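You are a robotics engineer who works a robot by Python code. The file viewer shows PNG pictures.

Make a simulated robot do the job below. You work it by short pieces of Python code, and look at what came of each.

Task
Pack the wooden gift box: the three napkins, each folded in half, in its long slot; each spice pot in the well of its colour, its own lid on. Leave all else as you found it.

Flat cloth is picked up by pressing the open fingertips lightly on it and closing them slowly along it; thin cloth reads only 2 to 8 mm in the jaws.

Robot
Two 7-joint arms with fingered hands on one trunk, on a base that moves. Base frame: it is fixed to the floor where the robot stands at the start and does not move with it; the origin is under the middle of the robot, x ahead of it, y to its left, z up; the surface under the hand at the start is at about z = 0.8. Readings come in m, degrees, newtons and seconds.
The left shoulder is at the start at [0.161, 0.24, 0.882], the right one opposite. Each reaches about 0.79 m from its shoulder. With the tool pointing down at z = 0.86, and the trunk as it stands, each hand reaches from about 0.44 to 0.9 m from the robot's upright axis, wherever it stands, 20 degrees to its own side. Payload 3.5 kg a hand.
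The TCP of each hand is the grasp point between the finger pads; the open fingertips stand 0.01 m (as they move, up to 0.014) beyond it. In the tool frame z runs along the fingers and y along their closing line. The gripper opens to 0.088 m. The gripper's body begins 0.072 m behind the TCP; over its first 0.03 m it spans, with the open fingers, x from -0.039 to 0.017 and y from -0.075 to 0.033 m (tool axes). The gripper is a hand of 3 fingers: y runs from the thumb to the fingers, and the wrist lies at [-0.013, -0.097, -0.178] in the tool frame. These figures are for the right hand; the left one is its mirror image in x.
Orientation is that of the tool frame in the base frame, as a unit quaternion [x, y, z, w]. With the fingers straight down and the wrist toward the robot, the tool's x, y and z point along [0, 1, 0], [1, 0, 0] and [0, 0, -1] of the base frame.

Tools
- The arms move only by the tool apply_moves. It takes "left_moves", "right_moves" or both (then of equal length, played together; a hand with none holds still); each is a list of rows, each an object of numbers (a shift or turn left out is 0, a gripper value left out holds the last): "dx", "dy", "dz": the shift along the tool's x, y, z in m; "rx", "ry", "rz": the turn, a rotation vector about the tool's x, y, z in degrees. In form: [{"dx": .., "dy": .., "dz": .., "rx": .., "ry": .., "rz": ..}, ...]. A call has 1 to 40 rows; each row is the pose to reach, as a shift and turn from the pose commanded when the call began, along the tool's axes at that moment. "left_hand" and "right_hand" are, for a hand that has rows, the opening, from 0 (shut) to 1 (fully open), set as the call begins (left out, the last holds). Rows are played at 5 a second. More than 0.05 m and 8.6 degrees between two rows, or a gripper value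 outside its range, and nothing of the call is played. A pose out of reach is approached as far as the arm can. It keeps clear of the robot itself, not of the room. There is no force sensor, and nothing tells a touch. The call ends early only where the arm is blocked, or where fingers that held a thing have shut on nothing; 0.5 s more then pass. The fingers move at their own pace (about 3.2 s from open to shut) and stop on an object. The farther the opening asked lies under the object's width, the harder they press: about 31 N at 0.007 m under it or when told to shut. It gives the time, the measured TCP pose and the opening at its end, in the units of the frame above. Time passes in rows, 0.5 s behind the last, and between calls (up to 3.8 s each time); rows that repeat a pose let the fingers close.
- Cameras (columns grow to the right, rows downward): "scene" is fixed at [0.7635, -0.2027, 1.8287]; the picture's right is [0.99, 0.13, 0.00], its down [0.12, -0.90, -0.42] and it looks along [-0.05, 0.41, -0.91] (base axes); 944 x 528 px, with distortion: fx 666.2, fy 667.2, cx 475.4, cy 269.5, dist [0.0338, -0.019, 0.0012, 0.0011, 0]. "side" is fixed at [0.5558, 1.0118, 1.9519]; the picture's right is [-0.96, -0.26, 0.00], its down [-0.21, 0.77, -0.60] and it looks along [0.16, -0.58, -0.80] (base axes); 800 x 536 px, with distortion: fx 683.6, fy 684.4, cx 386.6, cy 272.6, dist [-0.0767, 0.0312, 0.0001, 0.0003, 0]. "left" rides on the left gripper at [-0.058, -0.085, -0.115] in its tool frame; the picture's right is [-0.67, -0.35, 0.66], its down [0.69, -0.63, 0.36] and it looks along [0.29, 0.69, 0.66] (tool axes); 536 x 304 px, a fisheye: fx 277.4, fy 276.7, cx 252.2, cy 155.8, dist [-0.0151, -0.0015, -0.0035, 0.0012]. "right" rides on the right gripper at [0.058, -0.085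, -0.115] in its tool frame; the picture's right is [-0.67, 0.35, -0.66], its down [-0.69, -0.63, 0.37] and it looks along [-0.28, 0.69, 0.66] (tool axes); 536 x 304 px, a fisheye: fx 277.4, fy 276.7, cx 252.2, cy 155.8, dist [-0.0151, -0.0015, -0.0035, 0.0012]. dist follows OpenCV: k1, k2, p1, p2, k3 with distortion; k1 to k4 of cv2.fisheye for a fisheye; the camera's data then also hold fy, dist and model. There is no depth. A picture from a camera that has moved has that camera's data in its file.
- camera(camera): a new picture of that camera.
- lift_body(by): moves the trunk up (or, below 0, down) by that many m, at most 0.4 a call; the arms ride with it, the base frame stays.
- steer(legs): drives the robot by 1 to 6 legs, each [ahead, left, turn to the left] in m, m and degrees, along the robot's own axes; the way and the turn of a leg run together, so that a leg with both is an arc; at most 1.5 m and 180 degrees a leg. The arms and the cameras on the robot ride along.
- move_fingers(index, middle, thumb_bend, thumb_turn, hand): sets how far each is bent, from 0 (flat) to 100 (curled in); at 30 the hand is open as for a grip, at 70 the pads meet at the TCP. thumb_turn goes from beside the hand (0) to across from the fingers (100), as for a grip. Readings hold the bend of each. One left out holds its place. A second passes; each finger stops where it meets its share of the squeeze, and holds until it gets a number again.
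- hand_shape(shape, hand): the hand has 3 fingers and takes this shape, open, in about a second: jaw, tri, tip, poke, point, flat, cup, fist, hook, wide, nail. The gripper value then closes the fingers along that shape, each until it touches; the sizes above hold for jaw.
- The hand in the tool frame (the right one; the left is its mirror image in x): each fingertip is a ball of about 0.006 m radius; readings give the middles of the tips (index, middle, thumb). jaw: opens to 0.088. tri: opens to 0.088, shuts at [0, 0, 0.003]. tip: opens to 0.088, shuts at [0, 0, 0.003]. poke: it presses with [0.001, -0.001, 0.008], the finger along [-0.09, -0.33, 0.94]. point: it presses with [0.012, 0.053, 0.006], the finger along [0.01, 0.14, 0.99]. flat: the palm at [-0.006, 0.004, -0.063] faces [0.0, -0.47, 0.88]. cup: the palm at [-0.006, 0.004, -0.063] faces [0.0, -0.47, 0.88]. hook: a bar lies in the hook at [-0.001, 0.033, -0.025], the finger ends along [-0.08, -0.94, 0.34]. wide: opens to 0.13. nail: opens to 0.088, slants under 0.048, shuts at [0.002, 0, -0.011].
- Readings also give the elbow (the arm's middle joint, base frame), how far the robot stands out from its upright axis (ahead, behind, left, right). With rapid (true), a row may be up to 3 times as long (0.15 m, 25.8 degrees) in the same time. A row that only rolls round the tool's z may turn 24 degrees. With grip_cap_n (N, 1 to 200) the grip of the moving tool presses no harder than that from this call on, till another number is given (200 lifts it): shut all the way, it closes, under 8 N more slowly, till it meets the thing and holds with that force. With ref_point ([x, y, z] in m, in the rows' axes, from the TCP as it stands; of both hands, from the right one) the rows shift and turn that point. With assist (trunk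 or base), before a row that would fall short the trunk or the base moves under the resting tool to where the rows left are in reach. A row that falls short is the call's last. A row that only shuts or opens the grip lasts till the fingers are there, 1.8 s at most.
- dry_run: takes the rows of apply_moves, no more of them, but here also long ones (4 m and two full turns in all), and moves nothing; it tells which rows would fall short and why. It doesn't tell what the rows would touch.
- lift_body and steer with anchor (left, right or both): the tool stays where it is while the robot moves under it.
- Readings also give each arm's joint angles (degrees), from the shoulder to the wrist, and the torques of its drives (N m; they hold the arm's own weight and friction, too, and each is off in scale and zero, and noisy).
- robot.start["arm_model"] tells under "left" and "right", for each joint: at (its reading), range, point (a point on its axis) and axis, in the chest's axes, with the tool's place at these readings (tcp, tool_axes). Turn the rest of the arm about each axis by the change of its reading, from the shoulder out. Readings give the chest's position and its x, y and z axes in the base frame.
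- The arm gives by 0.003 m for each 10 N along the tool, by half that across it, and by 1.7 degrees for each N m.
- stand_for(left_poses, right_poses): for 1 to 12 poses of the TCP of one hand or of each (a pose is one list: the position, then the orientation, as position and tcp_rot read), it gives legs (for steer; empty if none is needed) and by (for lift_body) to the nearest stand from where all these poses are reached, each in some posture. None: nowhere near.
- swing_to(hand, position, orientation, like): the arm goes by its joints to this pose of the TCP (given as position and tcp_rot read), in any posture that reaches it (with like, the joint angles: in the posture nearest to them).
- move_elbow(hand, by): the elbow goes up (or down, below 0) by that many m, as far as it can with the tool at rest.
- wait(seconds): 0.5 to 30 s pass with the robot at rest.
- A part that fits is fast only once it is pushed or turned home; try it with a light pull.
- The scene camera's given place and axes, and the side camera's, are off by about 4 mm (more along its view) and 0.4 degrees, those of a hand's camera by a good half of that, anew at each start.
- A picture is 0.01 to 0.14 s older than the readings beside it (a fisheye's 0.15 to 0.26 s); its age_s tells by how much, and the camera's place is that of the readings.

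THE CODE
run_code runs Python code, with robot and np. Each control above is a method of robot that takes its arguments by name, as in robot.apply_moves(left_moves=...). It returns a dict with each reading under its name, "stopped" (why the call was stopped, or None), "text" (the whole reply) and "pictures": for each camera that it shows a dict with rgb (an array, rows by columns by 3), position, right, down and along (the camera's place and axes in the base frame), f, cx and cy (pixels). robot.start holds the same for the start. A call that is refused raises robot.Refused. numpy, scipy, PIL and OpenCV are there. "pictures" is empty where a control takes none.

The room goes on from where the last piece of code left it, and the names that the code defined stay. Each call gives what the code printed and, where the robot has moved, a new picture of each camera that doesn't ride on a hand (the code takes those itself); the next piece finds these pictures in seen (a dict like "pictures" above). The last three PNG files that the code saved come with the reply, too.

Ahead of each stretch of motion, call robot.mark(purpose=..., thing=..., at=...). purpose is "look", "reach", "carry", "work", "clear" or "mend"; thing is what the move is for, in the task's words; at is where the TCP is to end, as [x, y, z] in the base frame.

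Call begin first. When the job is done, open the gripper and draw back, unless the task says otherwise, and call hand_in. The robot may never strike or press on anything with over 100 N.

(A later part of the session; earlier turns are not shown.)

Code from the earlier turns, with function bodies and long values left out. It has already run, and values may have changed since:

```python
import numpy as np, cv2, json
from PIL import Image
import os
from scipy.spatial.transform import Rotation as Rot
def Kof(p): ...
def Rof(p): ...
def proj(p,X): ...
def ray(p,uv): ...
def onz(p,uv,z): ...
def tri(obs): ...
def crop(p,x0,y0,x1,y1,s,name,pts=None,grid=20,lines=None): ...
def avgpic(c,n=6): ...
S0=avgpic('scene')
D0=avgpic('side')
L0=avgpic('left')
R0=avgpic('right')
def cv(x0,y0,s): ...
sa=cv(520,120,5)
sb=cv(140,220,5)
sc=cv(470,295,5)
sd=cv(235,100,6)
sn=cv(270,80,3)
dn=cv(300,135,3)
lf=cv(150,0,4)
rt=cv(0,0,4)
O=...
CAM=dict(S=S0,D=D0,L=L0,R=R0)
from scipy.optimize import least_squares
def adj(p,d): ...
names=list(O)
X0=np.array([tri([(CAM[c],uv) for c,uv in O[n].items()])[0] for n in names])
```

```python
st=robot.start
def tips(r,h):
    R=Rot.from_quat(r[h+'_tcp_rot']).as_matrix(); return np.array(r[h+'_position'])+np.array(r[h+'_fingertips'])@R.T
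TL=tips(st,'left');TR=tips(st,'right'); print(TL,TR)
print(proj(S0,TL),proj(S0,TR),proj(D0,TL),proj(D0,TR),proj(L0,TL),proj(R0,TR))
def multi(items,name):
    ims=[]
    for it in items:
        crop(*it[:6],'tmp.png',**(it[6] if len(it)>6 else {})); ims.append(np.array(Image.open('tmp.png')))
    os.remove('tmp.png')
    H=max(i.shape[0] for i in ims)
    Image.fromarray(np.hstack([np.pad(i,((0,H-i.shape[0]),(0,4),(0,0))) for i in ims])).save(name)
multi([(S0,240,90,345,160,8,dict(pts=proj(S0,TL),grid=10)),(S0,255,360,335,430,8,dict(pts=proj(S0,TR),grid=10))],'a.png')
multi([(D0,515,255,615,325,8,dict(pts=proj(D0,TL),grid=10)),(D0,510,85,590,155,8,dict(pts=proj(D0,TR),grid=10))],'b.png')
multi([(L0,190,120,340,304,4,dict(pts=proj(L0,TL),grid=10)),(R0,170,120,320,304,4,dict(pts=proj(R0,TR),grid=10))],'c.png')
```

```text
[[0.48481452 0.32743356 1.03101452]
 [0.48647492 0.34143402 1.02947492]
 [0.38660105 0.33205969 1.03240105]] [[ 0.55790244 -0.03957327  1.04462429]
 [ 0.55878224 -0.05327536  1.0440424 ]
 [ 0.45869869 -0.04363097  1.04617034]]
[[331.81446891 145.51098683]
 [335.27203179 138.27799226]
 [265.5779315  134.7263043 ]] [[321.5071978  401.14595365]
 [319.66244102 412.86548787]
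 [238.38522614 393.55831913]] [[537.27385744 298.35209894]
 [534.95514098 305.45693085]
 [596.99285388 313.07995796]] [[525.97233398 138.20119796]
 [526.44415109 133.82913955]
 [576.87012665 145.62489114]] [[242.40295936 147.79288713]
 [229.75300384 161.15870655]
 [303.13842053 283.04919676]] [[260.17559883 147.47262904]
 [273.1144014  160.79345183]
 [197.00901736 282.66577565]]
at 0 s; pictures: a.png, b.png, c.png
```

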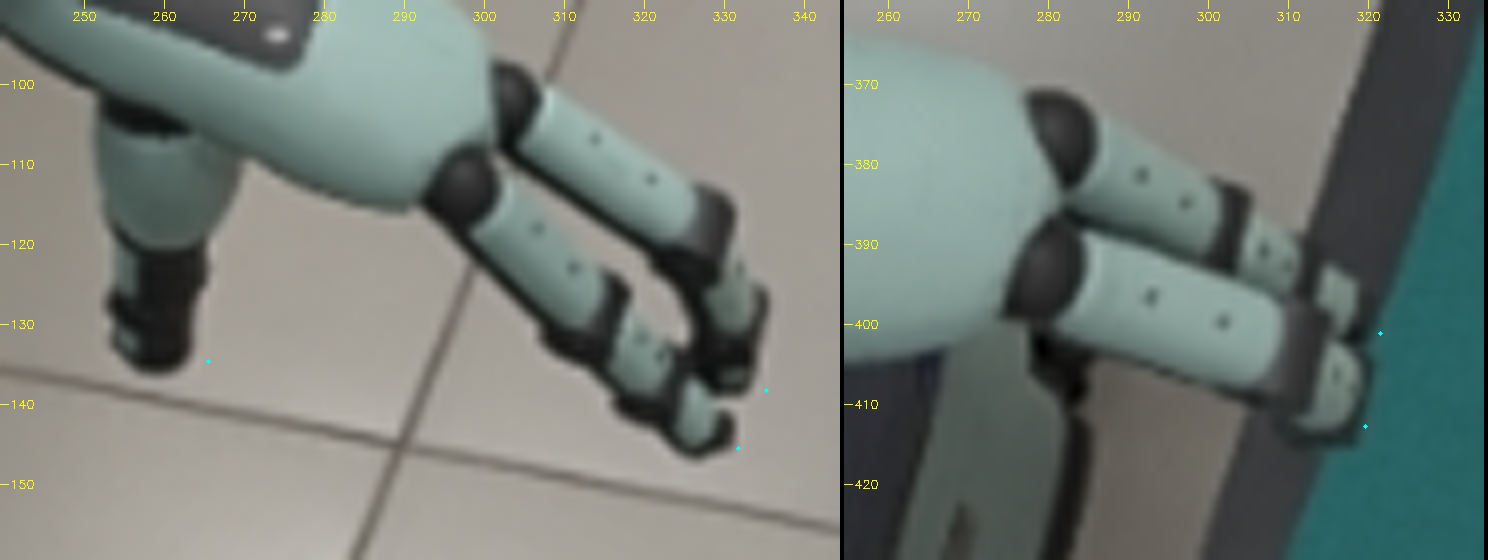

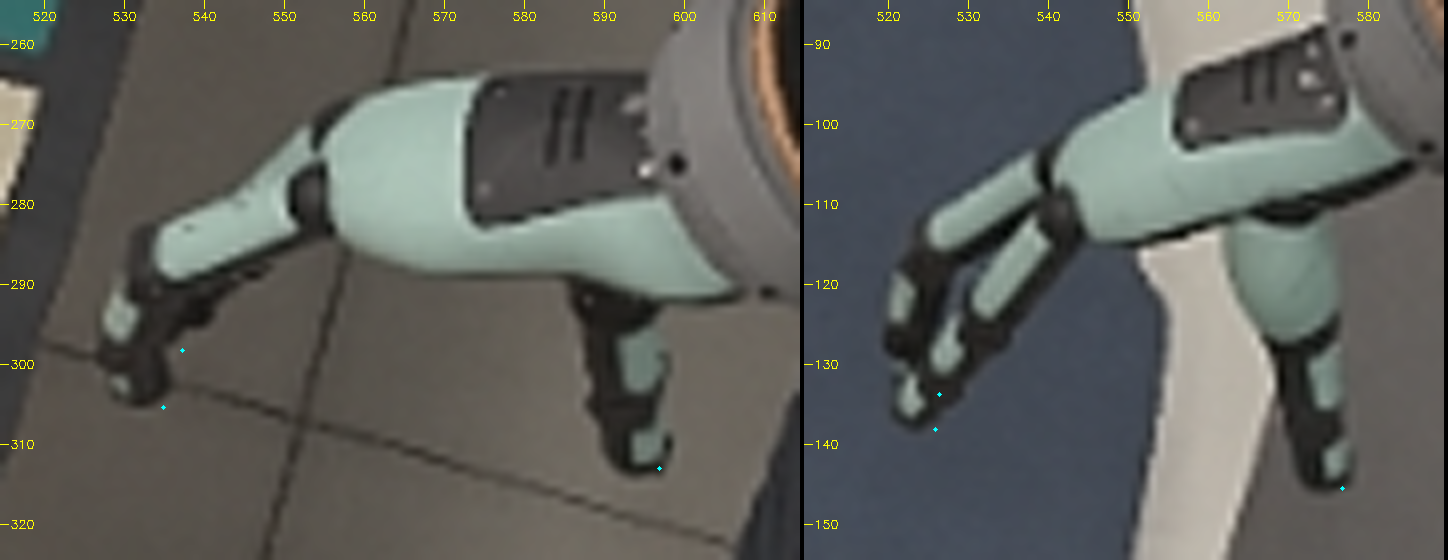

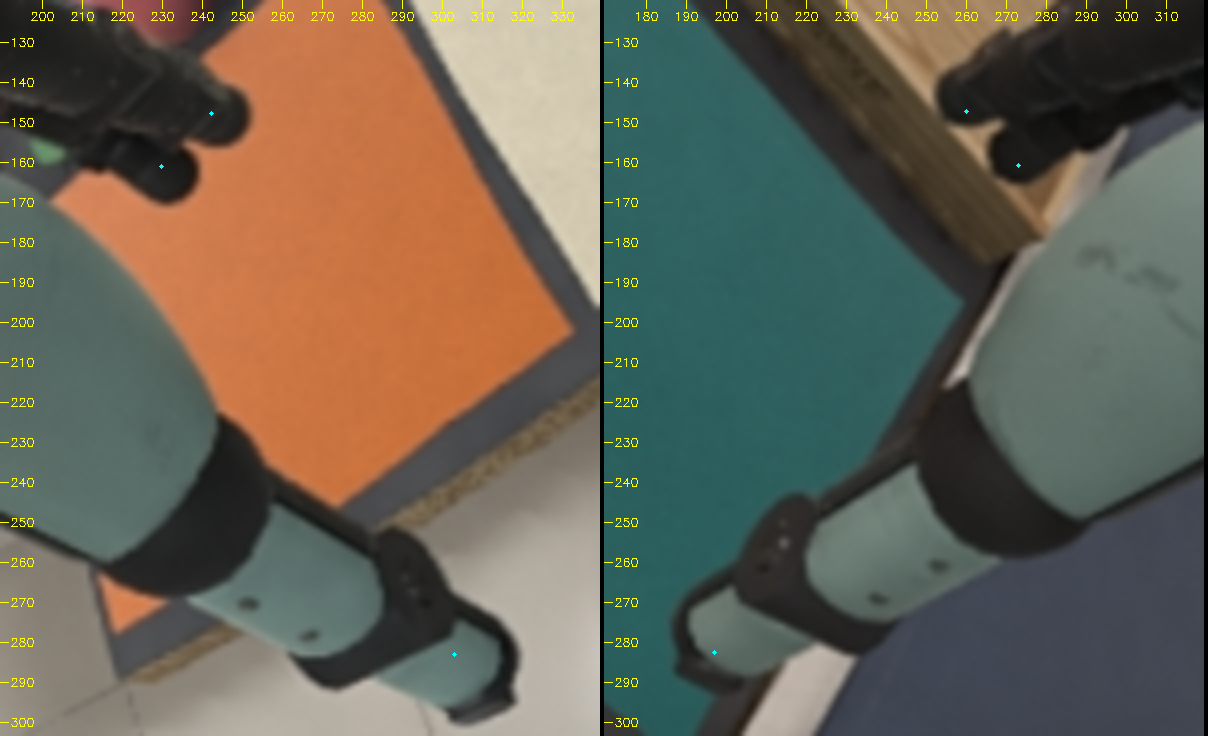

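```python
FT=[('S',TL[0],(327.7,143.0),.7),('S',TL[1],(330.8,135.5),.7),('S',TL[2],(260.3,132.3),.8),('S',TR[1],(315,410),1.5),
('D',TL[1],(532,301.7),.7),('D',TL[2],(594.5,310.2),.8),('D',TR[0],(523.3,135),.7),('D',TR[2],(574.5,142.7),.8),
('L',TL[0],(244.2,148.3),1),('L',TL[1],(231.3,162.5),1),('L',TL[2],(306,283.5),2.5),
('R',TR[0],(260.2,143.3),1),('R',TR[1],(273,157.8),1),('R',TR[2],(198.5,278),2.5)]
cs=['S','D','L','R']
sig={'S':[.004]*3+[.006]*3,'D':[.004]*3+[.006]*3,'L':[.002]*3+[.0035]*3,'R':[.002]*3+[.0035]*3}
groups=[[n for n in names if n[:2] in('o_','c_','t_')],[n for n in names if n[:2]=='w_'],['box_nl','box_fl']]
def res(v):
    C={c:adj(CAM[c],v[6*i:6*i+6]) for i,c in enumerate(cs)}; X=v[24:].reshape(-1,3); r=[]
    for i,c in enumerate(cs):
        r.append(v[6*i:6*i+6]/sig[c])
        idx=[j for j,n in enumerate(names) if c in O[n]]
        r.append(((proj(C[c],X[idx])-np.array([O[names[j]][c] for j in idx]))/0.4).ravel())
    for c,x,uv,s in FT: r.append((proj(C[c],x)[0]-uv)/s)
    for g in groups:
        z=X[[names.index(n) for n in g],2]; r.append((z-z.mean())/.0005)
    return np.concatenate(r)
sol=least_squares(res,np.r_[np.zeros(24),X0.ravel()],loss='soft_l1',x_scale=.001)
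print(np.sqrt(np.mean(sol.fun**2)))
for i,c in enumerate(cs): print(c,(sol.x[6*i:6*i+3]*1000).round(1),np.degrees(sol.x[6*i+3:6*i+6]).round(2))
XB=dict(zip(names,sol.x[24:].reshape(-1,3)))
cov=np.linalg.inv(sol.jac.T@sol.jac); sd_=np.sqrt(np.diag(cov))[24:].reshape(-1,3)
CA={c:adj(CAM[c],sol.x[6*i:6*i+6]) for i,c in enumerate(cs)}
for n,s in zip(names,sd_): print(n,XB[n].round(4),(s*1000).round(1),[ (c,(proj(CA[c],XB[n])[0]-uv).round(1).tolist()) for c,uv in O[n].items()])
for c,x,uv,s in FT: print(c,(proj(CA[c],x)[0]-uv).round(1))
```

```text
0.45422541678658673
S [ 3.1  2.9 -3.6] [-0.21 -0.17 -0.05]
D [-2.1  2.4  1.2] [0.16 0.27 0.03]
L [-0.1 -0.4  2. ] [0.08 0.02 0.09]
R [-4.1  0.1  2.4] [ 0.16  0.15 -0.25]
pot_pink [0.8327 0.4189 0.8624] [1.2 1.1 1.3] [('S', [-0.0, 0.2]), ('D', [0.0, -0.0]), ('L', [-0.3, 0.1])]
pot_red [0.9236 0.4432 0.8551] [1.5 1.2 1.5] [('S', [-0.1, 0.0]), ('D', [-0.1, -0.0])]
pot_green [1.0121 0.5069 0.8592] [1.7 1.4 1.5] [('S', [-0.0, 0.0]), ('D', [-0.0, -0.0])]
pot_white [1.1208 0.4947 0.8549] [1.9 1.5 1.6] [('S', [-0.0, 0.0]), ('D', [-0.0, -0.0])]
pot_yellow [1.0455 0.2586 0.8576] [1.7 1.2 1.5] [('S', [-0.1, -0.0]), ('D', [-0.2, -0.0]), ('L', [0.0, -0.0])]
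pot_blue [1.1289 0.2488 0.8642] [1.9 1.4 1.6] [('S', [-0.1, 0.0]), ('D', [-0.1, -0.0])]
knob_green [0.8297 0.5159 0.8277] [1.4 1.3 1.5] [('S', [0.3, -0.0]), ('D', [0.3, 0.0])]
knob_white [0.9258 0.5147 0.8301] [1.5 1.3 1.5] [('S', [0.1, -0.0]), ('D', [0.1, 0.0])]
knob_pink [1.0014 0.3859 0.8303] [1.6 1.3 1.6] [('S', [0.0, -0.0]), ('D', [0.0, 0.0])]
knob_yellow [1.1128 0.4083 0.8291] [1.9 1.5 1.7] [('S', [-0.2, 0.0]), ('D', [-0.2, -0.1])]
knob_blue [0.8519 0.2454 0.8309] [1.4 1.  1.5] [('S', [0.3, -0.0]), ('D', [0.4, 0.1])]
knob_red [0.9338 0.2369 0.8299] [1.4 1.1 1.6] [('S', [0.0, -0.0]), ('D', [0.0, 0.0])]
lid_green [0.8305 0.5159 0.8092] [1.4 1.3 1.5] [('S', [0.1, -0.0]), ('D', [0.1, 0.0])]
lid_white [0.9259 0.5159 0.8108] [1.5 1.4 1.6] [('S', [-0.0, 0.0]), ('D', [-0.0, -0.0])]
lid_pink [1.0024 0.3855 0.8098] [1.6 1.3 1.5] [('S', [0.1, 0.1]), ('D', [0.1, -0.1]), ('L', [-0.1, 0.2])]
lid_yellow [1.1135 0.408  0.8101] [1.9 1.5 1.7] [('S', [-0.1, 0.0]), ('D', [-0.1, -0.0])]
lid_blue [0.852  0.2457 0.8098] [1.3 1.  1.5] [('S', [0.1, -0.1]), ('D', [0.0, 0.2]), ('L', [0.1, -0.3])]
lid_red [0.9345 0.2361 0.8106] [1.5 1.1 1.6] [('S', [0.0, -0.0]), ('D', [0.0, 0.0])]
w_white [0.8445 0.1231 0.8254] [1.2 0.9 1.3] [('S', [0.1, 0.0]), ('D', [0.1, 0.1]), ('L', [0.1, -0.2]), ('R', [-0.2, -0.1])]
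w_blue [0.9392 0.1149 0.8254] [1.5 1.1 1.3] [('S', [-0.0, 0.0]), ('D', [0.0, 0.0]), ('R', [0.0, -0.1])]
w_yellow [1.0336 0.1071 0.8255] [1.7 1.2 1.3] [('S', [-0.0, 0.0]), ('D', [0.0, 0.1]), ('R', [0.1, -0.0])]
w_green [0.8362 0.0274 0.8254] [1.3 1.  1.3] [('S', [0.1, -0.1]), ('D', [0.2, 0.2]), ('R', [0.3, -0.0])]
w_red [0.931  0.0197 0.8255] [1.5 1.1 1.3] [('S', [0.1, -0.1]), ('D', [0.1, 0.2]), ('R', [0.2, 0.1])]
w_pink [1.0257 0.0114 0.8254] [1.7 1.3 1.3] [('S', [0.0, -0.1]), ('D', [0.0, -0.0]), ('R', [0.1, 0.2])]
box_nl [0.7919 0.1849 0.8451] [1.1 0.9 1.3] [('S', [-0.1, 0.4]), ('D', [-0.1, 0.4]), ('L', [-0.1, -0.1]), ('R', [-0.1, -0.1])]
box_fl [1.0956 0.1604 0.8448] [1.9 1.3 1.4] [('S', [-0.2, -0.1]), ('D', [-0.2, -0.3])]
o_nl [0.5521 0.5976 0.8012] [1.  1.2 1.1] [('S', [0.1, -0.1]), ('D', [0.2, -0.0]), ('L', [0.1, -0.1])]
o_fl [0.8025 0.5733 0.8014] [1.4 1.4 1.2] [('S', [0.1, 0.2]), ('D', [0.1, 0.2])]
o_nr [0.5296 0.3497 0.8011] [0.8 0.7 1.1] [('S', [0.0, -0.0]), ('D', [0.2, -0.2]), ('L', [-0.2, -0.0])]
o_fr [0.7797 0.3249 0.8012] [1.2 0.9 1.1] [('S', [-0.1, -0.1]), ('D', [-0.1, -0.2]), ('L', [0.0, 0.1])]
c_nl [0.5301 0.338  0.8013] [0.8 0.7 1.1] [('S', [0.0, -0.2]), ('D', [0.0, 0.2]), ('L', [0.2, -0.2])]
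c_fl [0.7803 0.3125 0.8013] [1.2 0.9 1.1] [('S', [-0.1, 0.0]), ('D', [-0.3, -0.1]), ('L', [0.1, 0.2])]
c_nr [0.5073 0.0885 0.8012] [0.8 0.8 1.1] [('S', [0.2, 0.2]), ('D', [0.6, -0.2]), ('L', [-0.1, -0.1]), ('R', [-0.3, -0.1])]
c_fr [0.7575 0.0642 0.8014] [1.1 0.9 1.1] [('S', [0.1, -0.0]), ('D', [-0.2, -0.1]), ('L', [0.4, 0.2]), ('R', [-0.0, -0.0])]
t_nl [0.5086 0.0764 0.8012] [0.7 0.7 1.1] [('S', [-0.0, -0.0]), ('D', [0.2, -0.0]), ('L', [-0.2, -0.0]), ('R', [0.1, 0.0])]
t_fl [0.7581 0.0518 0.8012] [1.1 0.9 1.1] [('S', [0.2, -0.1]), ('D', [-0.1, -0.3]), ('L', [0.1, -0.1]), ('R', [-0.3, 0.2])]
t_fr [ 0.7363 -0.1973  0.8013] [1.5 1.6 1.2] [('D', [-0.1, -0.0]), ('R', [-0.1, 0.1])]
tab_nl [0.5326 0.6074 0.8003] [1.1 1.3 1.4] [('S', [-0.0, 0.3]), ('D', [-0.3, -0.1]), ('L', [-0.2, 0.8])]
S [-0.9 -0.4]
S [-0.5 -0.2]
S [-0.2 -0.7]
S [-1.   1.5]
D [-0.3  0.4]
D [-1.  -0.3]
D [0.2 0.4]
D [-0.2  0.2]
L [0.  0.5]
L [ 0.3 -0.5]
L [-1.2 -0.6]
R [0.2 1. ]
R [ 0.1 -0.5]
R [ 0.9 -2.9]
at 0 s; pictures: none, as the robot has not moved
```

```python
CORR={'scene':sol.x[0:6].copy(),'side':sol.x[6:12].copy()}
def toolcorr(d,r,h):
    R=Rot.from_quat(r[h+'_tcp_rot']).as_matrix(); return np.r_[R.T@d[:3],R.T@d[3:]]
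HC={'left':toolcorr(sol.x[12:18],st,'left'),'right':toolcorr(sol.x[18:24],st,'right')}
SA,DA,LA,RA=CA['S'],CA['D'],CA['L'],CA['R']
def circ(c,r,n=60):
    a=np.linspace(0,2*np.pi,n+1); return np.array(c)+np.c_[r*np.cos(a),r*np.sin(a),0*a]
def sample(p,uv):
    im=p['rgb'].astype(np.float32); uv=np.asarray(uv,np.float32)
    return cv2.remap(im,uv[...,0],uv[...,1],cv2.INTER_CUBIC)
def radial(p,c,rs):
    a=np.linspace(0,2*np.pi,72,endpoint=False)
    X=np.array(c)+np.stack([rs[:,None]*np.cos(a),rs[:,None]*np.sin(a),0*rs[:,None]*a],-1)
    return sample(p,proj(p,X.reshape(-1,3)).reshape(len(rs),-1,2))
cols=['white','red','yellow','green','pink','blue']
rs=np.arange(0.008,0.042,0.0002)
from scipy.signal import find_peaks
for k in ['pot_','lid_','w_']:
  for c in cols:
    out=[]
    for p in (SA,DA):
        I=radial(p,XB[k+c],rs); g=np.median(np.linalg.norm(np.gradient(I,axis=0),axis=2),axis=1)
        pk,_=find_peaks(g,prominence=.3); out.append([(round(rs[i]*2000,1),round(float(g[i]),1)) for i in pk])
    print(k+c,out)
for n,uv in dict(fr=sd(500,72),nr=sd(1199,244),in_fr=sd(511,87),in_nr=sd(1175,255),div_f=sd(337,361),div_n=sd(1032,551),div_f2=sd(344,347),div_n2=sd(1041,537)).items(): print(n,onz(DA,uv,.845).round(4))
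for n,uv in dict(div_n=sc(158,721),div_n2=sc(152,748),div_f=sc(1167,952),div_f2=sc(1165,978),in_nl=sc(282,96),in_fl=sc(1213,288)).items(): print(n,onz(SA,uv,.845).round(4))
def topview(p,z,x0,x1,y0,y1,res=.001):
    xs=np.arange(x1,x0,-res); ys=np.arange(y1,y0,-res)
    X=np.stack(np.broadcast_arrays(xs[:,None],ys[None,:],z),-1)
    im=sample(p,proj(p,X.reshape(-1,3)).reshape(len(xs),len(ys),2)).clip(0,255).astype(np.uint8).copy()
    for x in np.arange(np.ceil(x0*20)/20,x1,.05):
        v=int((x1-x)/res); cv2.line(im,(0,v),(12,v),(255,255,0)); cv2.putText(im,f'{x:.2f}',(14,v+4),0,.4,(255,255,0))
    for y in np.arange(np.ceil(y0*20)/20,y1,.05):
        u=int((y1-y)/res); cv2.line(im,(u,0),(u,12),(255,255,0)); cv2.putText(im,f'{y:.2f}',(u-14,24),0,.4,(255,255,0))
    return im
Image.fromarray(topview(DA,.801,.4,1.3,-.35,.8)).save('a.png')
Image.fromarray(topview(SA,.801,.4,1.3,-.35,.8)).save('b.png')
```

```text
pot_white [[(np.float64(23.6), 1.3), (np.float64(31.2), 17.9), (np.float64(40.4), 16.7), (np.float64(60.4), 0.6)], [(np.float64(26.0), 2.6), (np.float64(31.2), 18.7), (np.float64(32.0), 18.1), (np.float64(39.6), 16.9)]]
pot_red [[(np.float64(35.2), 9.1), (np.float64(42.8), 5.8)], [(np.float64(36.4), 9.0), (np.float64(40.0), 5.2), (np.float64(44.0), 5.5)]]
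pot_yellow [[(np.float64(39.2), 13.6), (np.float64(48.8), 12.1)], [(np.float64(38.8), 12.7), (np.float64(40.4), 12.4), (np.float64(44.0), 5.6), (np.float64(48.0), 12.3)]]
pot_green [[(np.float64(42.4), 8.9), (np.float64(44.8), 8.6), (np.float64(50.8), 6.3)], [(np.float64(23.2), 0.6), (np.float64(44.8), 9.7), (np.float64(48.0), 4.0), (np.float64(52.0), 7.4)]]
pot_pink [[(np.float64(47.2), 13.6), (np.float64(56.0), 12.6)], [(np.float64(48.4), 14.7), (np.float64(55.6), 15.5)]]
pot_blue [[(np.float64(51.2), 7.9), (np.float64(59.6), 5.8)], [(np.float64(50.0), 7.0), (np.float64(59.6), 4.6)]]
lid_white [[(np.float64(40.0), 17.0)], [(np.float64(39.6), 23.9)]]
lid_red [[(np.float64(16.4), 3.9), (np.float64(19.2), 1.8), (np.float64(24.8), 2.0), (np.float64(30.0), 1.9), (np.float64(43.6), 6.2)], [(np.float64(43.6), 5.8)]]
lid_yellow [[(np.float64(25.6), 1.7), (np.float64(48.4), 12.5)], [(np.float64(48.0), 14.1)]]
lid_green [[(np.float64(50.8), 5.8)], [(np.float64(46.4), 2.0), (np.float64(52.0), 9.7), (np.float64(57.6), 1.8)]]
lid_pink [[(np.float64(21.2), 2.8), (np.float64(23.6), 2.6), (np.float64(56.0), 12.9)], [(np.float64(30.8), 0.9), (np.float64(54.8), 14.3), (np.float64(55.6), 14.3)]]
lid_blue [[(np.float64(19.6), 2.4), (np.float64(60.4), 6.0)], [(np.float64(58.8), 5.9)]]
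w_white [[(np.float64(18.4), 1.3), (np.float64(33.2), 1.9), (np.float64(36.4), 2.0), (np.float64(43.2), 16.9), (np.float64(56.8), 9.5)], [(np.float64(21.6), 1.2), (np.float64(36.0), 2.7), (np.float64(43.2), 15.5), (np.float64(44.0), 15.1), (np.float64(56.8), 7.8)]]
w_red [[(np.float64(26.0), 1.8), (np.float64(39.2), 1.6), (np.float64(45.6), 9.5), (np.float64(50.0), 5.1), (np.float64(60.4), 7.8)], [(np.float64(46.8), 4.5), (np.float64(52.0), 3.8), (np.float64(54.8), 2.8), (np.float64(60.0), 6.7)]]
w_yellow [[(np.float64(23.6), 1.2), (np.float64(34.8), 2.0), (np.float64(38.0), 1.7), (np.float64(50.8), 10.3), (np.float64(64.8), 1.8)], [(np.float64(18.8), 1.2), (np.float64(51.2), 6.7), (np.float64(67.2), 1.1)]]
w_green [[(np.float64(30.4), 1.4), (np.float64(37.6), 1.6), (np.float64(47.6), 2.3), (np.float64(53.6), 7.5), (np.float64(56.0), 4.4), (np.float64(68.4), 5.9)], [(np.float64(25.6), 1.3), (np.float64(54.0), 4.3), (np.float64(68.4), 4.7)]]
w_pink [[(np.float64(19.6), 1.4), (np.float64(37.2), 1.4), (np.float64(46.4), 1.4), (np.float64(58.8), 9.9), (np.float64(73.2), 3.0)], [(np.float64(24.8), 1.2), (np.float64(28.8), 1.3), (np.float64(58.8), 6.5), (np.float64(72.0), 1.5)]]
w_blue [[(np.float64(23.6), 1.0), (np.float64(41.6), 1.3), (np.float64(50.4), 1.7), (np.float64(61.6), 6.7), (np.float64(63.6), 6.8), (np.float64(75.6), 8.3)], [(np.float64(36.4), 1.6), (np.float64(49.2), 1.0), (np.float64(61.2), 6.8), (np.float64(63.6), 4.8), (np.float64(66.8), 6.0), (np.float64(76.4), 9.0)]]
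fr [[ 1.0619 -0.2208  0.845 ]]
nr [[ 0.7614 -0.1959  0.845 ]]
in_fr [[ 1.0545 -0.2131  0.845 ]]
in_nr [[ 0.7691 -0.1871  0.845 ]]
div_f [[ 1.0677 -0.0428  0.845 ]]
div_n [[ 0.7841 -0.0162  0.845 ]]
div_f2 [[ 1.0678 -0.0508  0.845 ]]
div_n2 [[ 0.7826 -0.024   0.845 ]]
div_n [[ 0.7828 -0.0192  0.845 ]]
div_n2 [[ 0.782 -0.027  0.845]]
div_f [[ 1.0699 -0.0441  0.845 ]]
div_f2 [[ 1.0692 -0.0511  0.845 ]]
in_nl [[0.7995 0.1768 0.845 ]]
in_fl [[1.0864 0.1526 0.845 ]]
at 0 s; pictures: a.png, b.png
```

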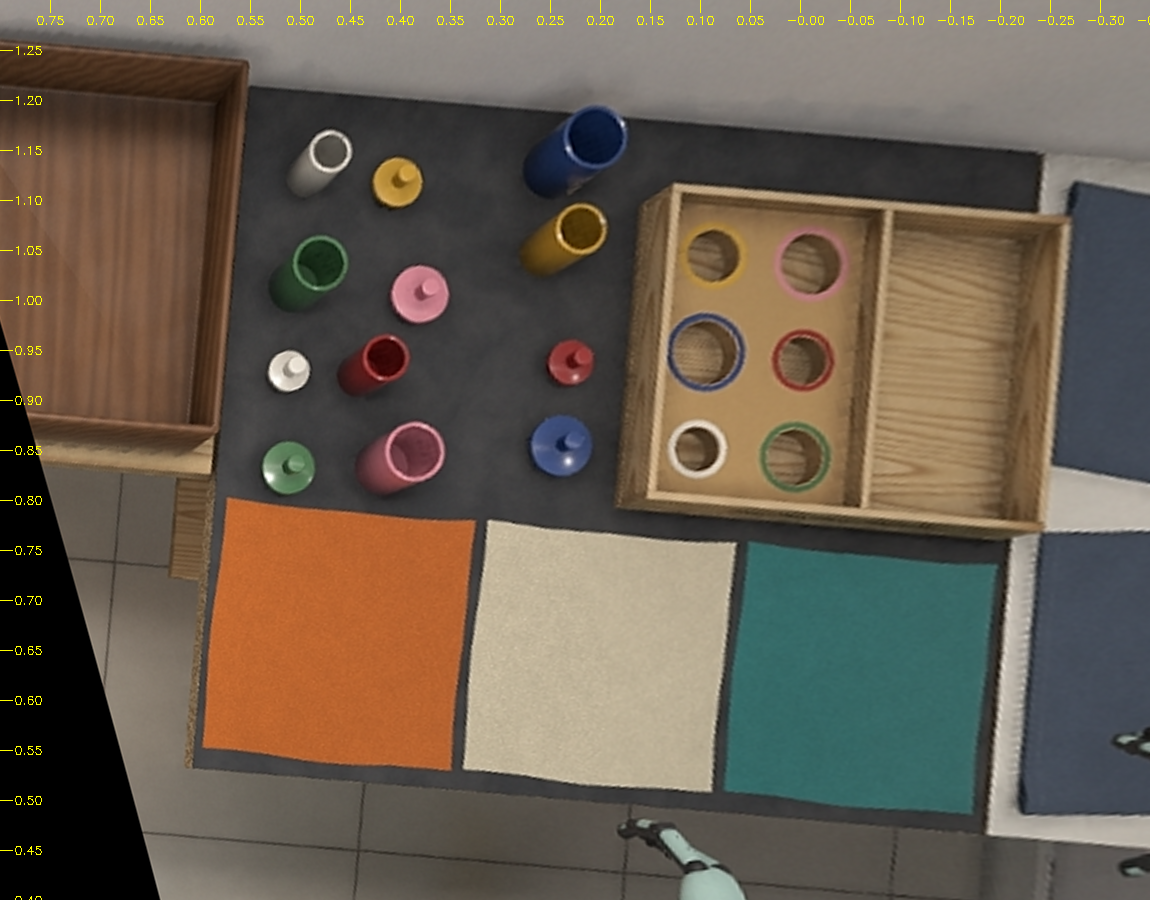

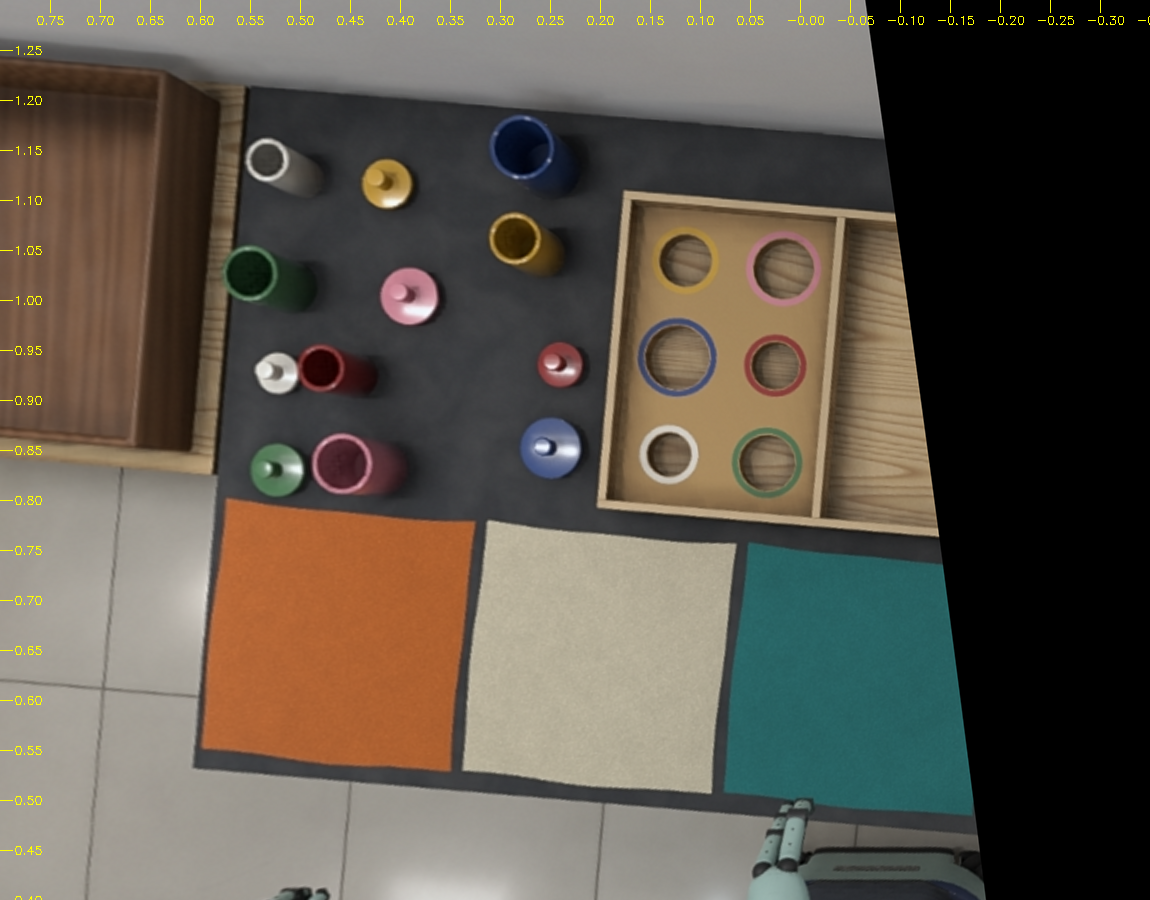

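```python
crop(SA,0,200,340,528,3,'a.png')
crop(DA,540,0,800,536,2,'b.png')
AM=robot.start['arm_model']
def chestT(r):
    A=np.array(r['chest axes']).T; U,_,Vt=np.linalg.svd(A); return np.array(r['chest position']),U@Vt
def fk(h,q,ch):
    m=AM[h]; R=np.eye(3); t=np.zeros(3); pts=[]; axs=[]
    for i in range(7):
        p=np.array(m['point'][i]); a=np.array(m['axis'][i]); a=a/np.linalg.norm(a)
        pts.append(R@p+t); axs.append(R@a)
        Ri=Rot.from_rotvec(a*np.radians(q[i]-m['at'][i])).as_matrix()
        t=t+R@(p-Ri@p); R=R@Ri
    c,C=ch
    T=np.array(m['tool_axes']).T
    return c+C@(R@np.array(m['tcp'])+t), C@R@T, c+np.array(pts)@C.T, np.array(axs)@C.T
for h in ['left','right']:
    p,R,pts,axs=fk(h,st[h+'_joint angles'],chestT(st)); print(h,p.round(4),R.round(3),pts.round(3))
print([m for m in dir(robot) if not m.startswith('_')])
import inspect
for m in ['apply_moves','dry_run','stand_for','swing_to','steer','lift_body','mark','hand_shape','move_fingers']:
    try: print(m,inspect.signature(getattr(robot,m)),getattr(robot,m).__doc__)
    except Exception as e: print(m,e)
```

```text
left [0.4309 0.3314 1.0359] [[-0.001  1.     0.003]
 [ 1.     0.001  0.001]
 [ 0.001  0.003 -1.   ]] [[0.151 0.173 0.885]
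 [0.161 0.24  0.882]
 [0.174 0.323 0.913]
 [0.216 0.508 1.01 ]
 [0.259 0.471 1.086]
 [0.333 0.344 1.213]
 [0.367 0.344 1.17 ]]
right [ 0.5036 -0.0453  1.0513] [[ 0.001  1.     0.003]
 [ 1.    -0.001 -0.   ]
 [-0.     0.003 -1.   ]] [[ 0.151 -0.173  0.885]
 [ 0.175 -0.229  0.913]
 [ 0.237 -0.264  0.969]
 [ 0.385 -0.319  1.111]
 [ 0.405 -0.24   1.162]
 [ 0.406 -0.058  1.229]
 [ 0.439 -0.058  1.185]]
['Refused', 'start']
apply_moves (**given) None
dry_run (**given) None
stand_for (**given) None
swing_to (**given) None
steer (**given) None
lift_body (**given) None
mark (**given) None
hand_shape (**given) None
move_fingers (**given) None
at 0 s; pictures: a.png, b.png
```

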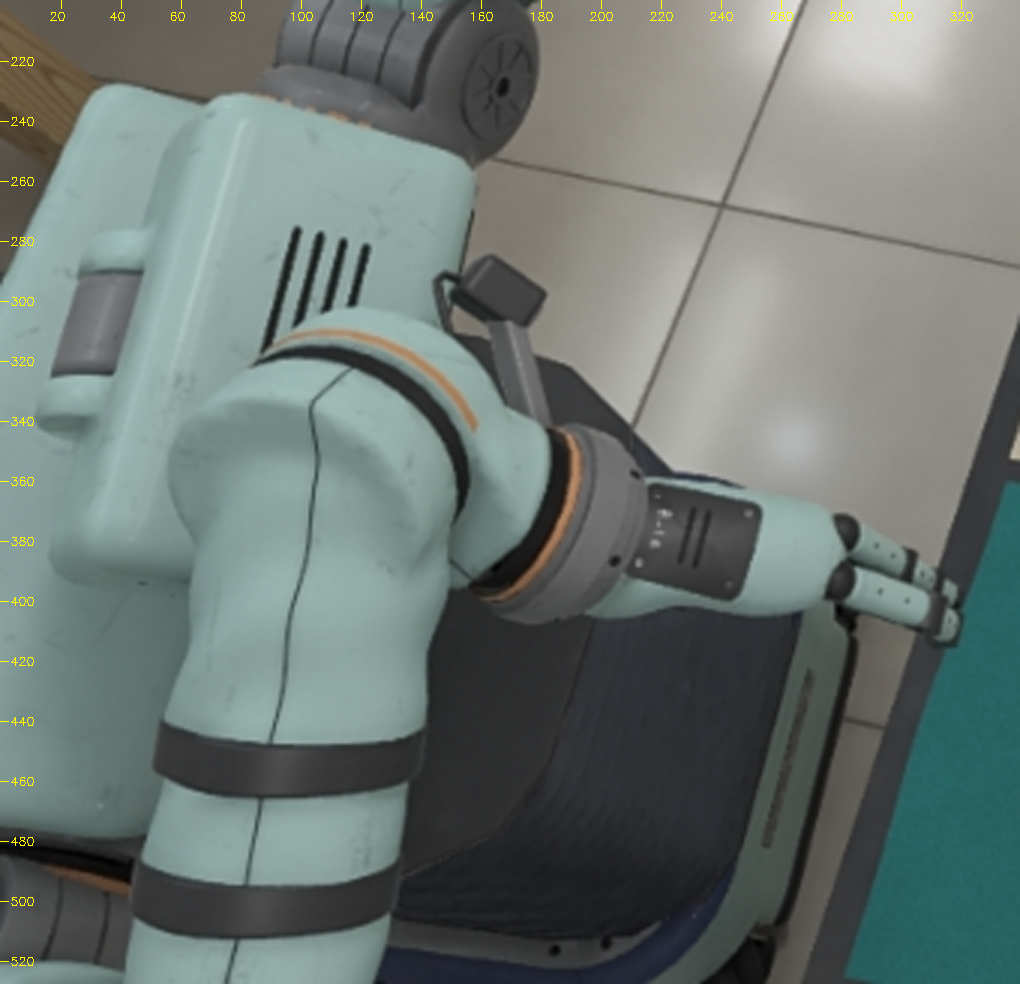

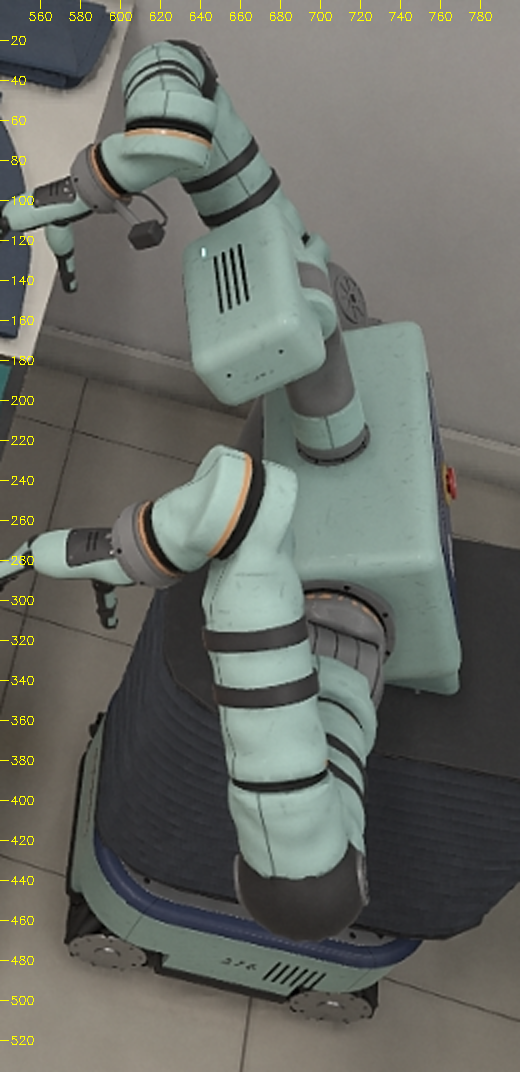

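```python
for z in [0,.1,.2,.3]:
    print(z,onz(SA,[(284,415),(262,505)],z).round(3).tolist(),onz(DA,[(573,450),(585,365),(595,476),(705,503),(575,470)],z).round(3).tolist())
print('head',tri([(SA,(155,250)),(DA,(655,200))]))
def Rdown(yaw,tilt=0):
    # yaw: heading of tool y; tilt>0 leans fingers toward tool +y (wrist back)
    R0=np.array([[0,1,0],[1,0,0],[0,0,-1.]]).T
    return Rot.from_euler('z',yaw,degrees=True).as_matrix()@R0@Rot.from_euler('x',-tilt,degrees=True).as_matrix()
def pose7(p,R): return [float(x) for x in list(p)+list(Rot.from_matrix(R).as_quat())]
print(Rdown(0,20)[:,2])
r=robot.stand_for(left_poses=[pose7([1.03,-.13,.82],Rdown(-95))],right_poses=[pose7([.80,-.11,.82],Rdown(85))]); print(r['text'])
r=robot.stand_for(right_poses=[pose7([1.03,-.13,.82],Rdown(85))],left_poses=[pose7([.80,-.11,.82],Rdown(-95))]); print(r['text'])
r=robot.stand_for(left_poses=[pose7([1.12,.495,.84],Rdown(-45)),pose7([.845,.123,.85],Rdown(-45)),pose7([1.026,.011,.85],Rdown(-45))]); print(r['text'])
print(r.keys())
```

```text
0 [[0.202, 0.123, 0.0], [0.204, -0.109, 0.0]] [[0.213, 0.097, -0.0], [0.207, -0.207, -0.0], [0.14, 0.162, 0.0], [-0.181, 0.162, 0.0], [0.2, 0.158, 0.0]]
0.1 [[0.233, 0.105, 0.1], [0.235, -0.114, 0.1]] [[0.23, 0.144, 0.1], [0.225, -0.144, 0.1], [0.162, 0.205, 0.1], [-0.144, 0.206, 0.1], [0.218, 0.202, 0.1]]
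0.2 [[0.264, 0.088, 0.2], [0.266, -0.119, 0.2]] [[0.248, 0.191, 0.2], [0.242, -0.082, 0.2], [0.183, 0.249, 0.2], [-0.106, 0.25, 0.2], [0.236, 0.246, 0.2]]
0.3 [[0.295, 0.07, 0.3], [0.297, -0.124, 0.3]] [[0.265, 0.238, 0.3], [0.26, -0.019, 0.3], [0.204, 0.293, 0.3], [-0.068, 0.293, 0.3], [0.254, 0.29, 0.3]]
head (array([0.31812831, 0.10998677, 1.08053621]), [0.00885368052380715, 0.008853680523807302])
[ 0.34202014  0.         -0.93969262]
legs: [[0.375, -0.075, 0.0], [0.0, 0.0, -30.0]]
by: 0.1
legs: [[0.375, -0.075, 0.0], [0.0, 0.0, 15.0]]
by: 0.1
legs: [[0.375, 0.225, 0.0], [0.0, 0.0, -30.0]]
by: 0.1
dict_keys(['stopped', 'text', 'legs', 'by', 'pictures'])
at 0 s; pictures: scene, side
```

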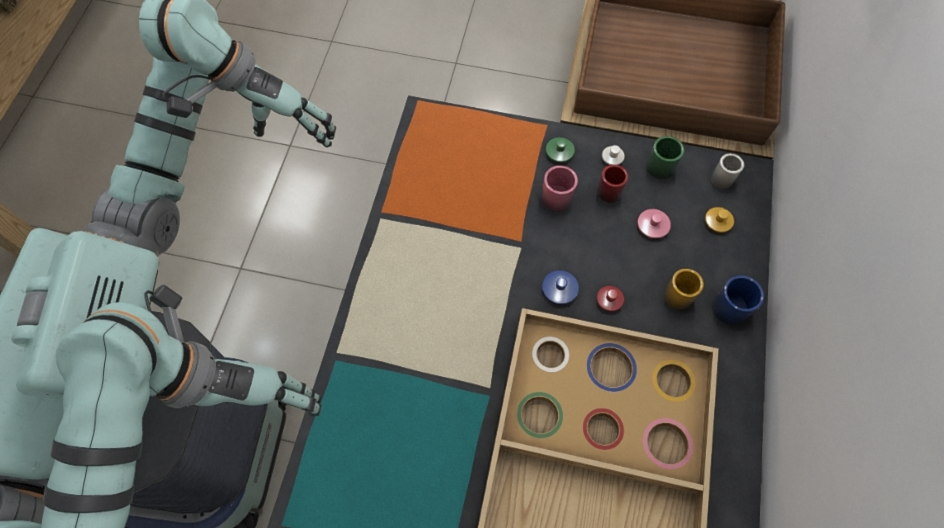

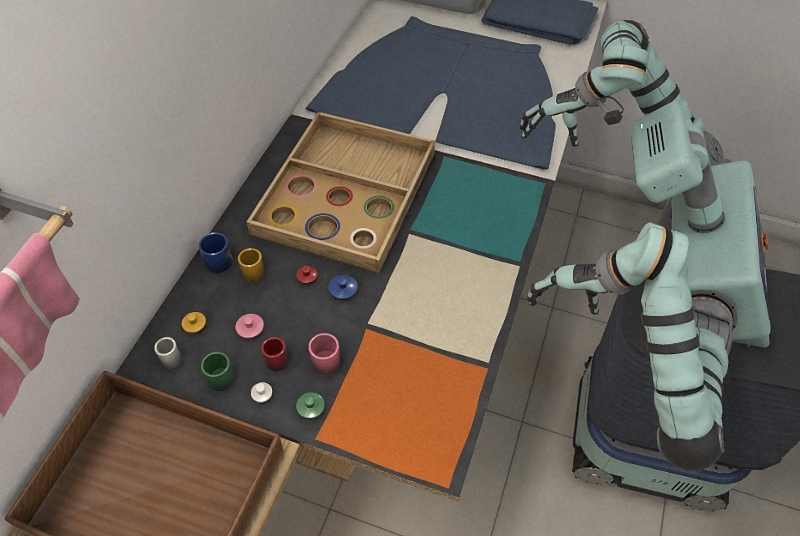

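```python
for x in [.9,1.0,1.1,1.2,1.3,1.5]:
    r=robot.stand_for(left_poses=[pose7([x,.3,.86],Rdown(0))]); print(x,r['text'].replace('\n',' '))
for x in [.9,1.0,1.1,1.2,1.3]:
    r=robot.stand_for(left_poses=[pose7([x,.3,.86],Rdown(0))],right_poses=[pose7([x,-.2,.86],Rdown(0))]); print('both',x,r['text'].replace('\n',' '))
for z in [1.2,1.4,1.6,1.8]:
    r=robot.stand_for(left_poses=[pose7([.7,.3,z],Rdown(0))],right_poses=[pose7([.7,-.3,z],Rdown(0))]); print('z',z,r['text'].replace('\n',' '))
r=robot.dry_run(left_moves=[dict(dy=.3,dz=.17),dict(dy=.5,dz=.17),dict(dy=.6,dz=.17)]); print(r['text'],r.keys())
```

```text
0.9 legs: [[0.225, 0.0, 0.0]] by: 0.0
1.0 legs: [[0.375, 0.0, 0.0]] by: 0.1
1.1 legs: [[0.375, 0.075, 0.0], [0.0, 0.0, -15.0]] by: 0.1
1.2 legs: [[0.375, 0.3, 0.0], [0.0, 0.0, -60.0]] by: 0.1
1.3 legs: [[0.675, 0.75, 0.0], [0.0, 0.0, -90.0]] by: 0.2
1.5 legs: None by: None
both 0.9 legs: [[0.225, 0.0, 0.0]] by: 0.0
both 1.0 legs: [[0.375, 0.0, 0.0]] by: 0.1
both 1.1 legs: [[0.375, 0.075, 0.0]] by: 0.1
both 1.2 legs: None by: None
both 1.3 legs: None by: None
z 1.2 legs: [[0.15, 0.0, 0.0]] by: 0.2
z 1.4 legs: [[0.225, 0.0, 0.0]] by: 0.4
z 1.6 legs: [[0.3, 0.075, 0.0]] by: 0.4
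z 1.8 legs: None by: None
left hand would fall short: row 2, 3 (row 2: joint 2 at its end (1 is at the shoulder); short by 0.184 m and 0.0 degrees; no clear posture reaches the last pose from here; it does with the base 0.3 m ahead and 0.0 to the left; with assist the robot looks for a place from which the rows are in reach)
left fingertips at the last pose, as now bent (base frame): [[1.084, 0.327, 0.862], [1.084, 0.341, 0.861], [0.984, 0.332, 0.863]] dict_keys(['stopped', 'text', 'left hand would fall short', 'left fingertips at the last pose, as now bent (base frame)', 'pictures'])
at 0 s; pictures: scene, side
```

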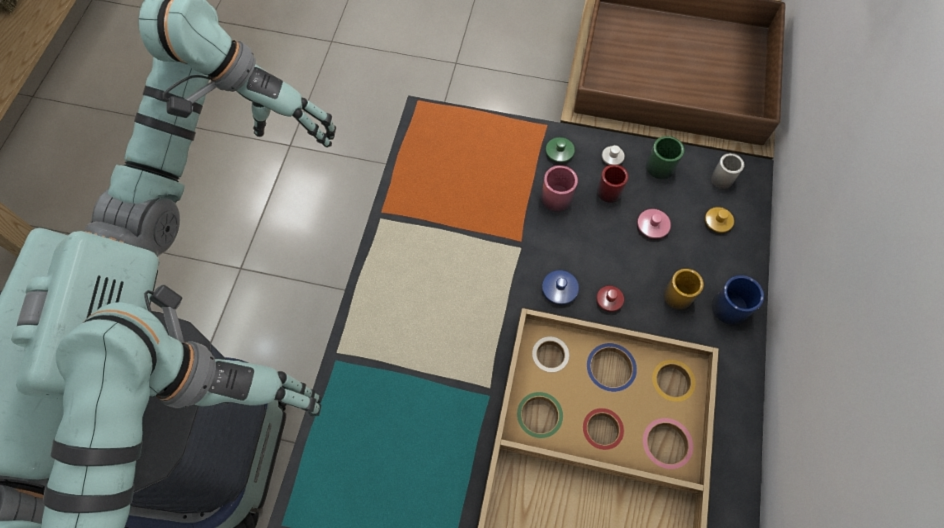

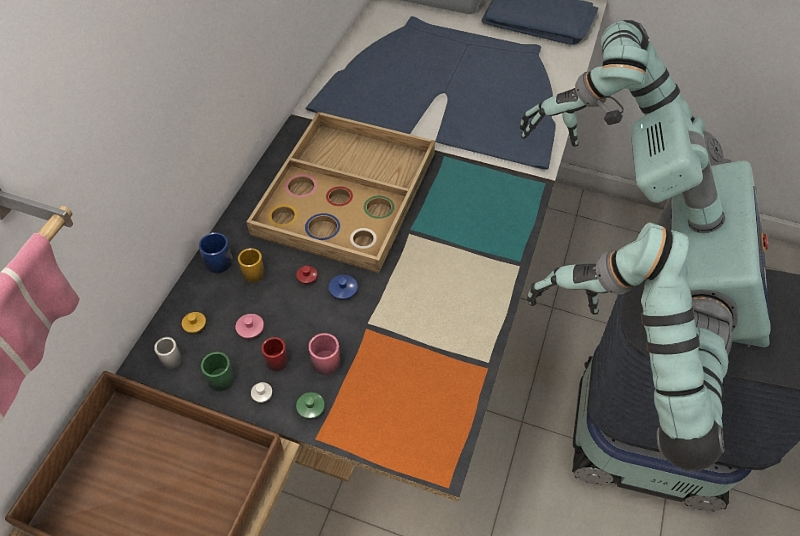

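```python
FKOFF=np.array([0.0053,0.0012,-0.0037])
def lim(h): return np.array(AM[h]['range'],float)
def fkj(h,q,ch):
    p,R,pts,axs=fk(h,q,ch); p=p+FKOFF
    J=np.vstack([np.cross(axs,p-pts).T,axs.T]); return p,R,pts,J
def ik(h,pt,Rt,ch,q0,it=60,nul=0.0):
    q=np.array(q0,float); L=lim(h); mid=L.mean(1); half=(L[:,1]-L[:,0])/2
    W=np.array([1,1,1,.25,.25,.25])
    for k in range(it):
        p,R,pts,J=fkj(h,q,ch)
        e=np.r_[pt-p,Rot.from_matrix(Rt@R.T).as_rotvec()]*W
        if np.linalg.norm(e)<3e-4 and (nul==0 or k>5): break
        Jw=J*W[:,None]
        free=np.ones(7)
        for _ in range(3):
            Jf=Jw*free; Ji=Jf.T@np.linalg.inv(Jf@Jf.T+1e-4*np.eye(6)); dq=Ji@e
            if nul and k<it-10:
                g=-((q-mid)/half)**5*nul*free; dq=dq+(np.eye(7)-Ji@Jf)@g
            qn=q+np.degrees(dq); bad=((qn<L[:,0]+2)|(qn>L[:,1]-2))&(free>0)
            if not bad.any(): break
            free[bad]=0
        m=np.abs(dq).max(); 
        if m>.3: dq*=.3/m
        q=np.clip(q+np.degrees(dq),L[:,0]+2,L[:,1]-2)
    p,R,pts,J=fkj(h,q,ch); e=np.r_[pt-p,Rot.from_matrix(Rt@R.T).as_rotvec()]*W
    return q,np.linalg.norm(e),pts,np.linalg.svd(J*W[:,None])[1][-1]
def chest_at(x,y,hd,cx=.10,cz=1.0,pitch=24):
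    Z=Rot.from_euler('z',hd,degrees=True).as_matrix()
    return np.array([x,y,0])+Z@np.array([cx,0,cz]), Z@Rot.from_euler('y',pitch,degrees=True).as_matrix()
rng=np.random.default_rng(0)
def iks(h,pt,Rt,ch,n=25):
    L=lim(h); out=[]
    for i in range(n):
        q0=rng.uniform(L[:,0]*.8,L[:,1]*.8) if i else st[h+'_joint angles']
        q,e,pts,s=ik(h,np.array(pt),Rt,ch,q0,nul=.3)
        if e<1e-3: out.append((q,pts,s,np.min(np.minimum(q-L[:,0],L[:,1]-q))))
    return out
import time
t=time.time()
ch=chest_at(.33,-.1,-5)
for h,pt,yaw in [('left',[1.0,-.12,.82],-95),('left',[.83,-.11,.82],-95),('right',[1.0,-.12,.82],85),('right',[.83,-.11,.82],85),('left',[.71,-.06,.81],-95),('right',[.54,-.05,.81],85)]:
    print(h,pt)
    for q,pts,s,m in iks(h,pt,Rdown(yaw),ch,8): print('   ',q.round(0),pts[3].round(2),round(s,3),round(m))
print(time.time()-t)
```

```text
left [1.0, -0.12, 0.82]
    [101.  41. -59.  65. -97.  85. 106.] [0.81 0.17 0.97] 0.071 63
    [ 126.   43. -111.   65.  -41.   61.   95.] [0.8  0.15 1.08] 0.066 36
left [0.83, -0.11, 0.82]
    [  86.   54.  -49.  115. -111.   81.  142.] [0.77 0.25 0.93] 0.107 29
    [  69.   31.  -21.  114.  117. -121.   23.] [0.75 0.18 0.82] 0.129 30
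right [1.0, -0.12, 0.82]
    [  91.    7.   -4.   55.   91. -121.  -11.] [ 0.75 -0.31  0.89] 0.07 30
right [0.83, -0.11, 0.82]
left [0.71, -0.06, 0.81]
right [0.54, -0.05, 0.81]
3.09633731842041
at 0 s; pictures: none, as the robot has not moved
```

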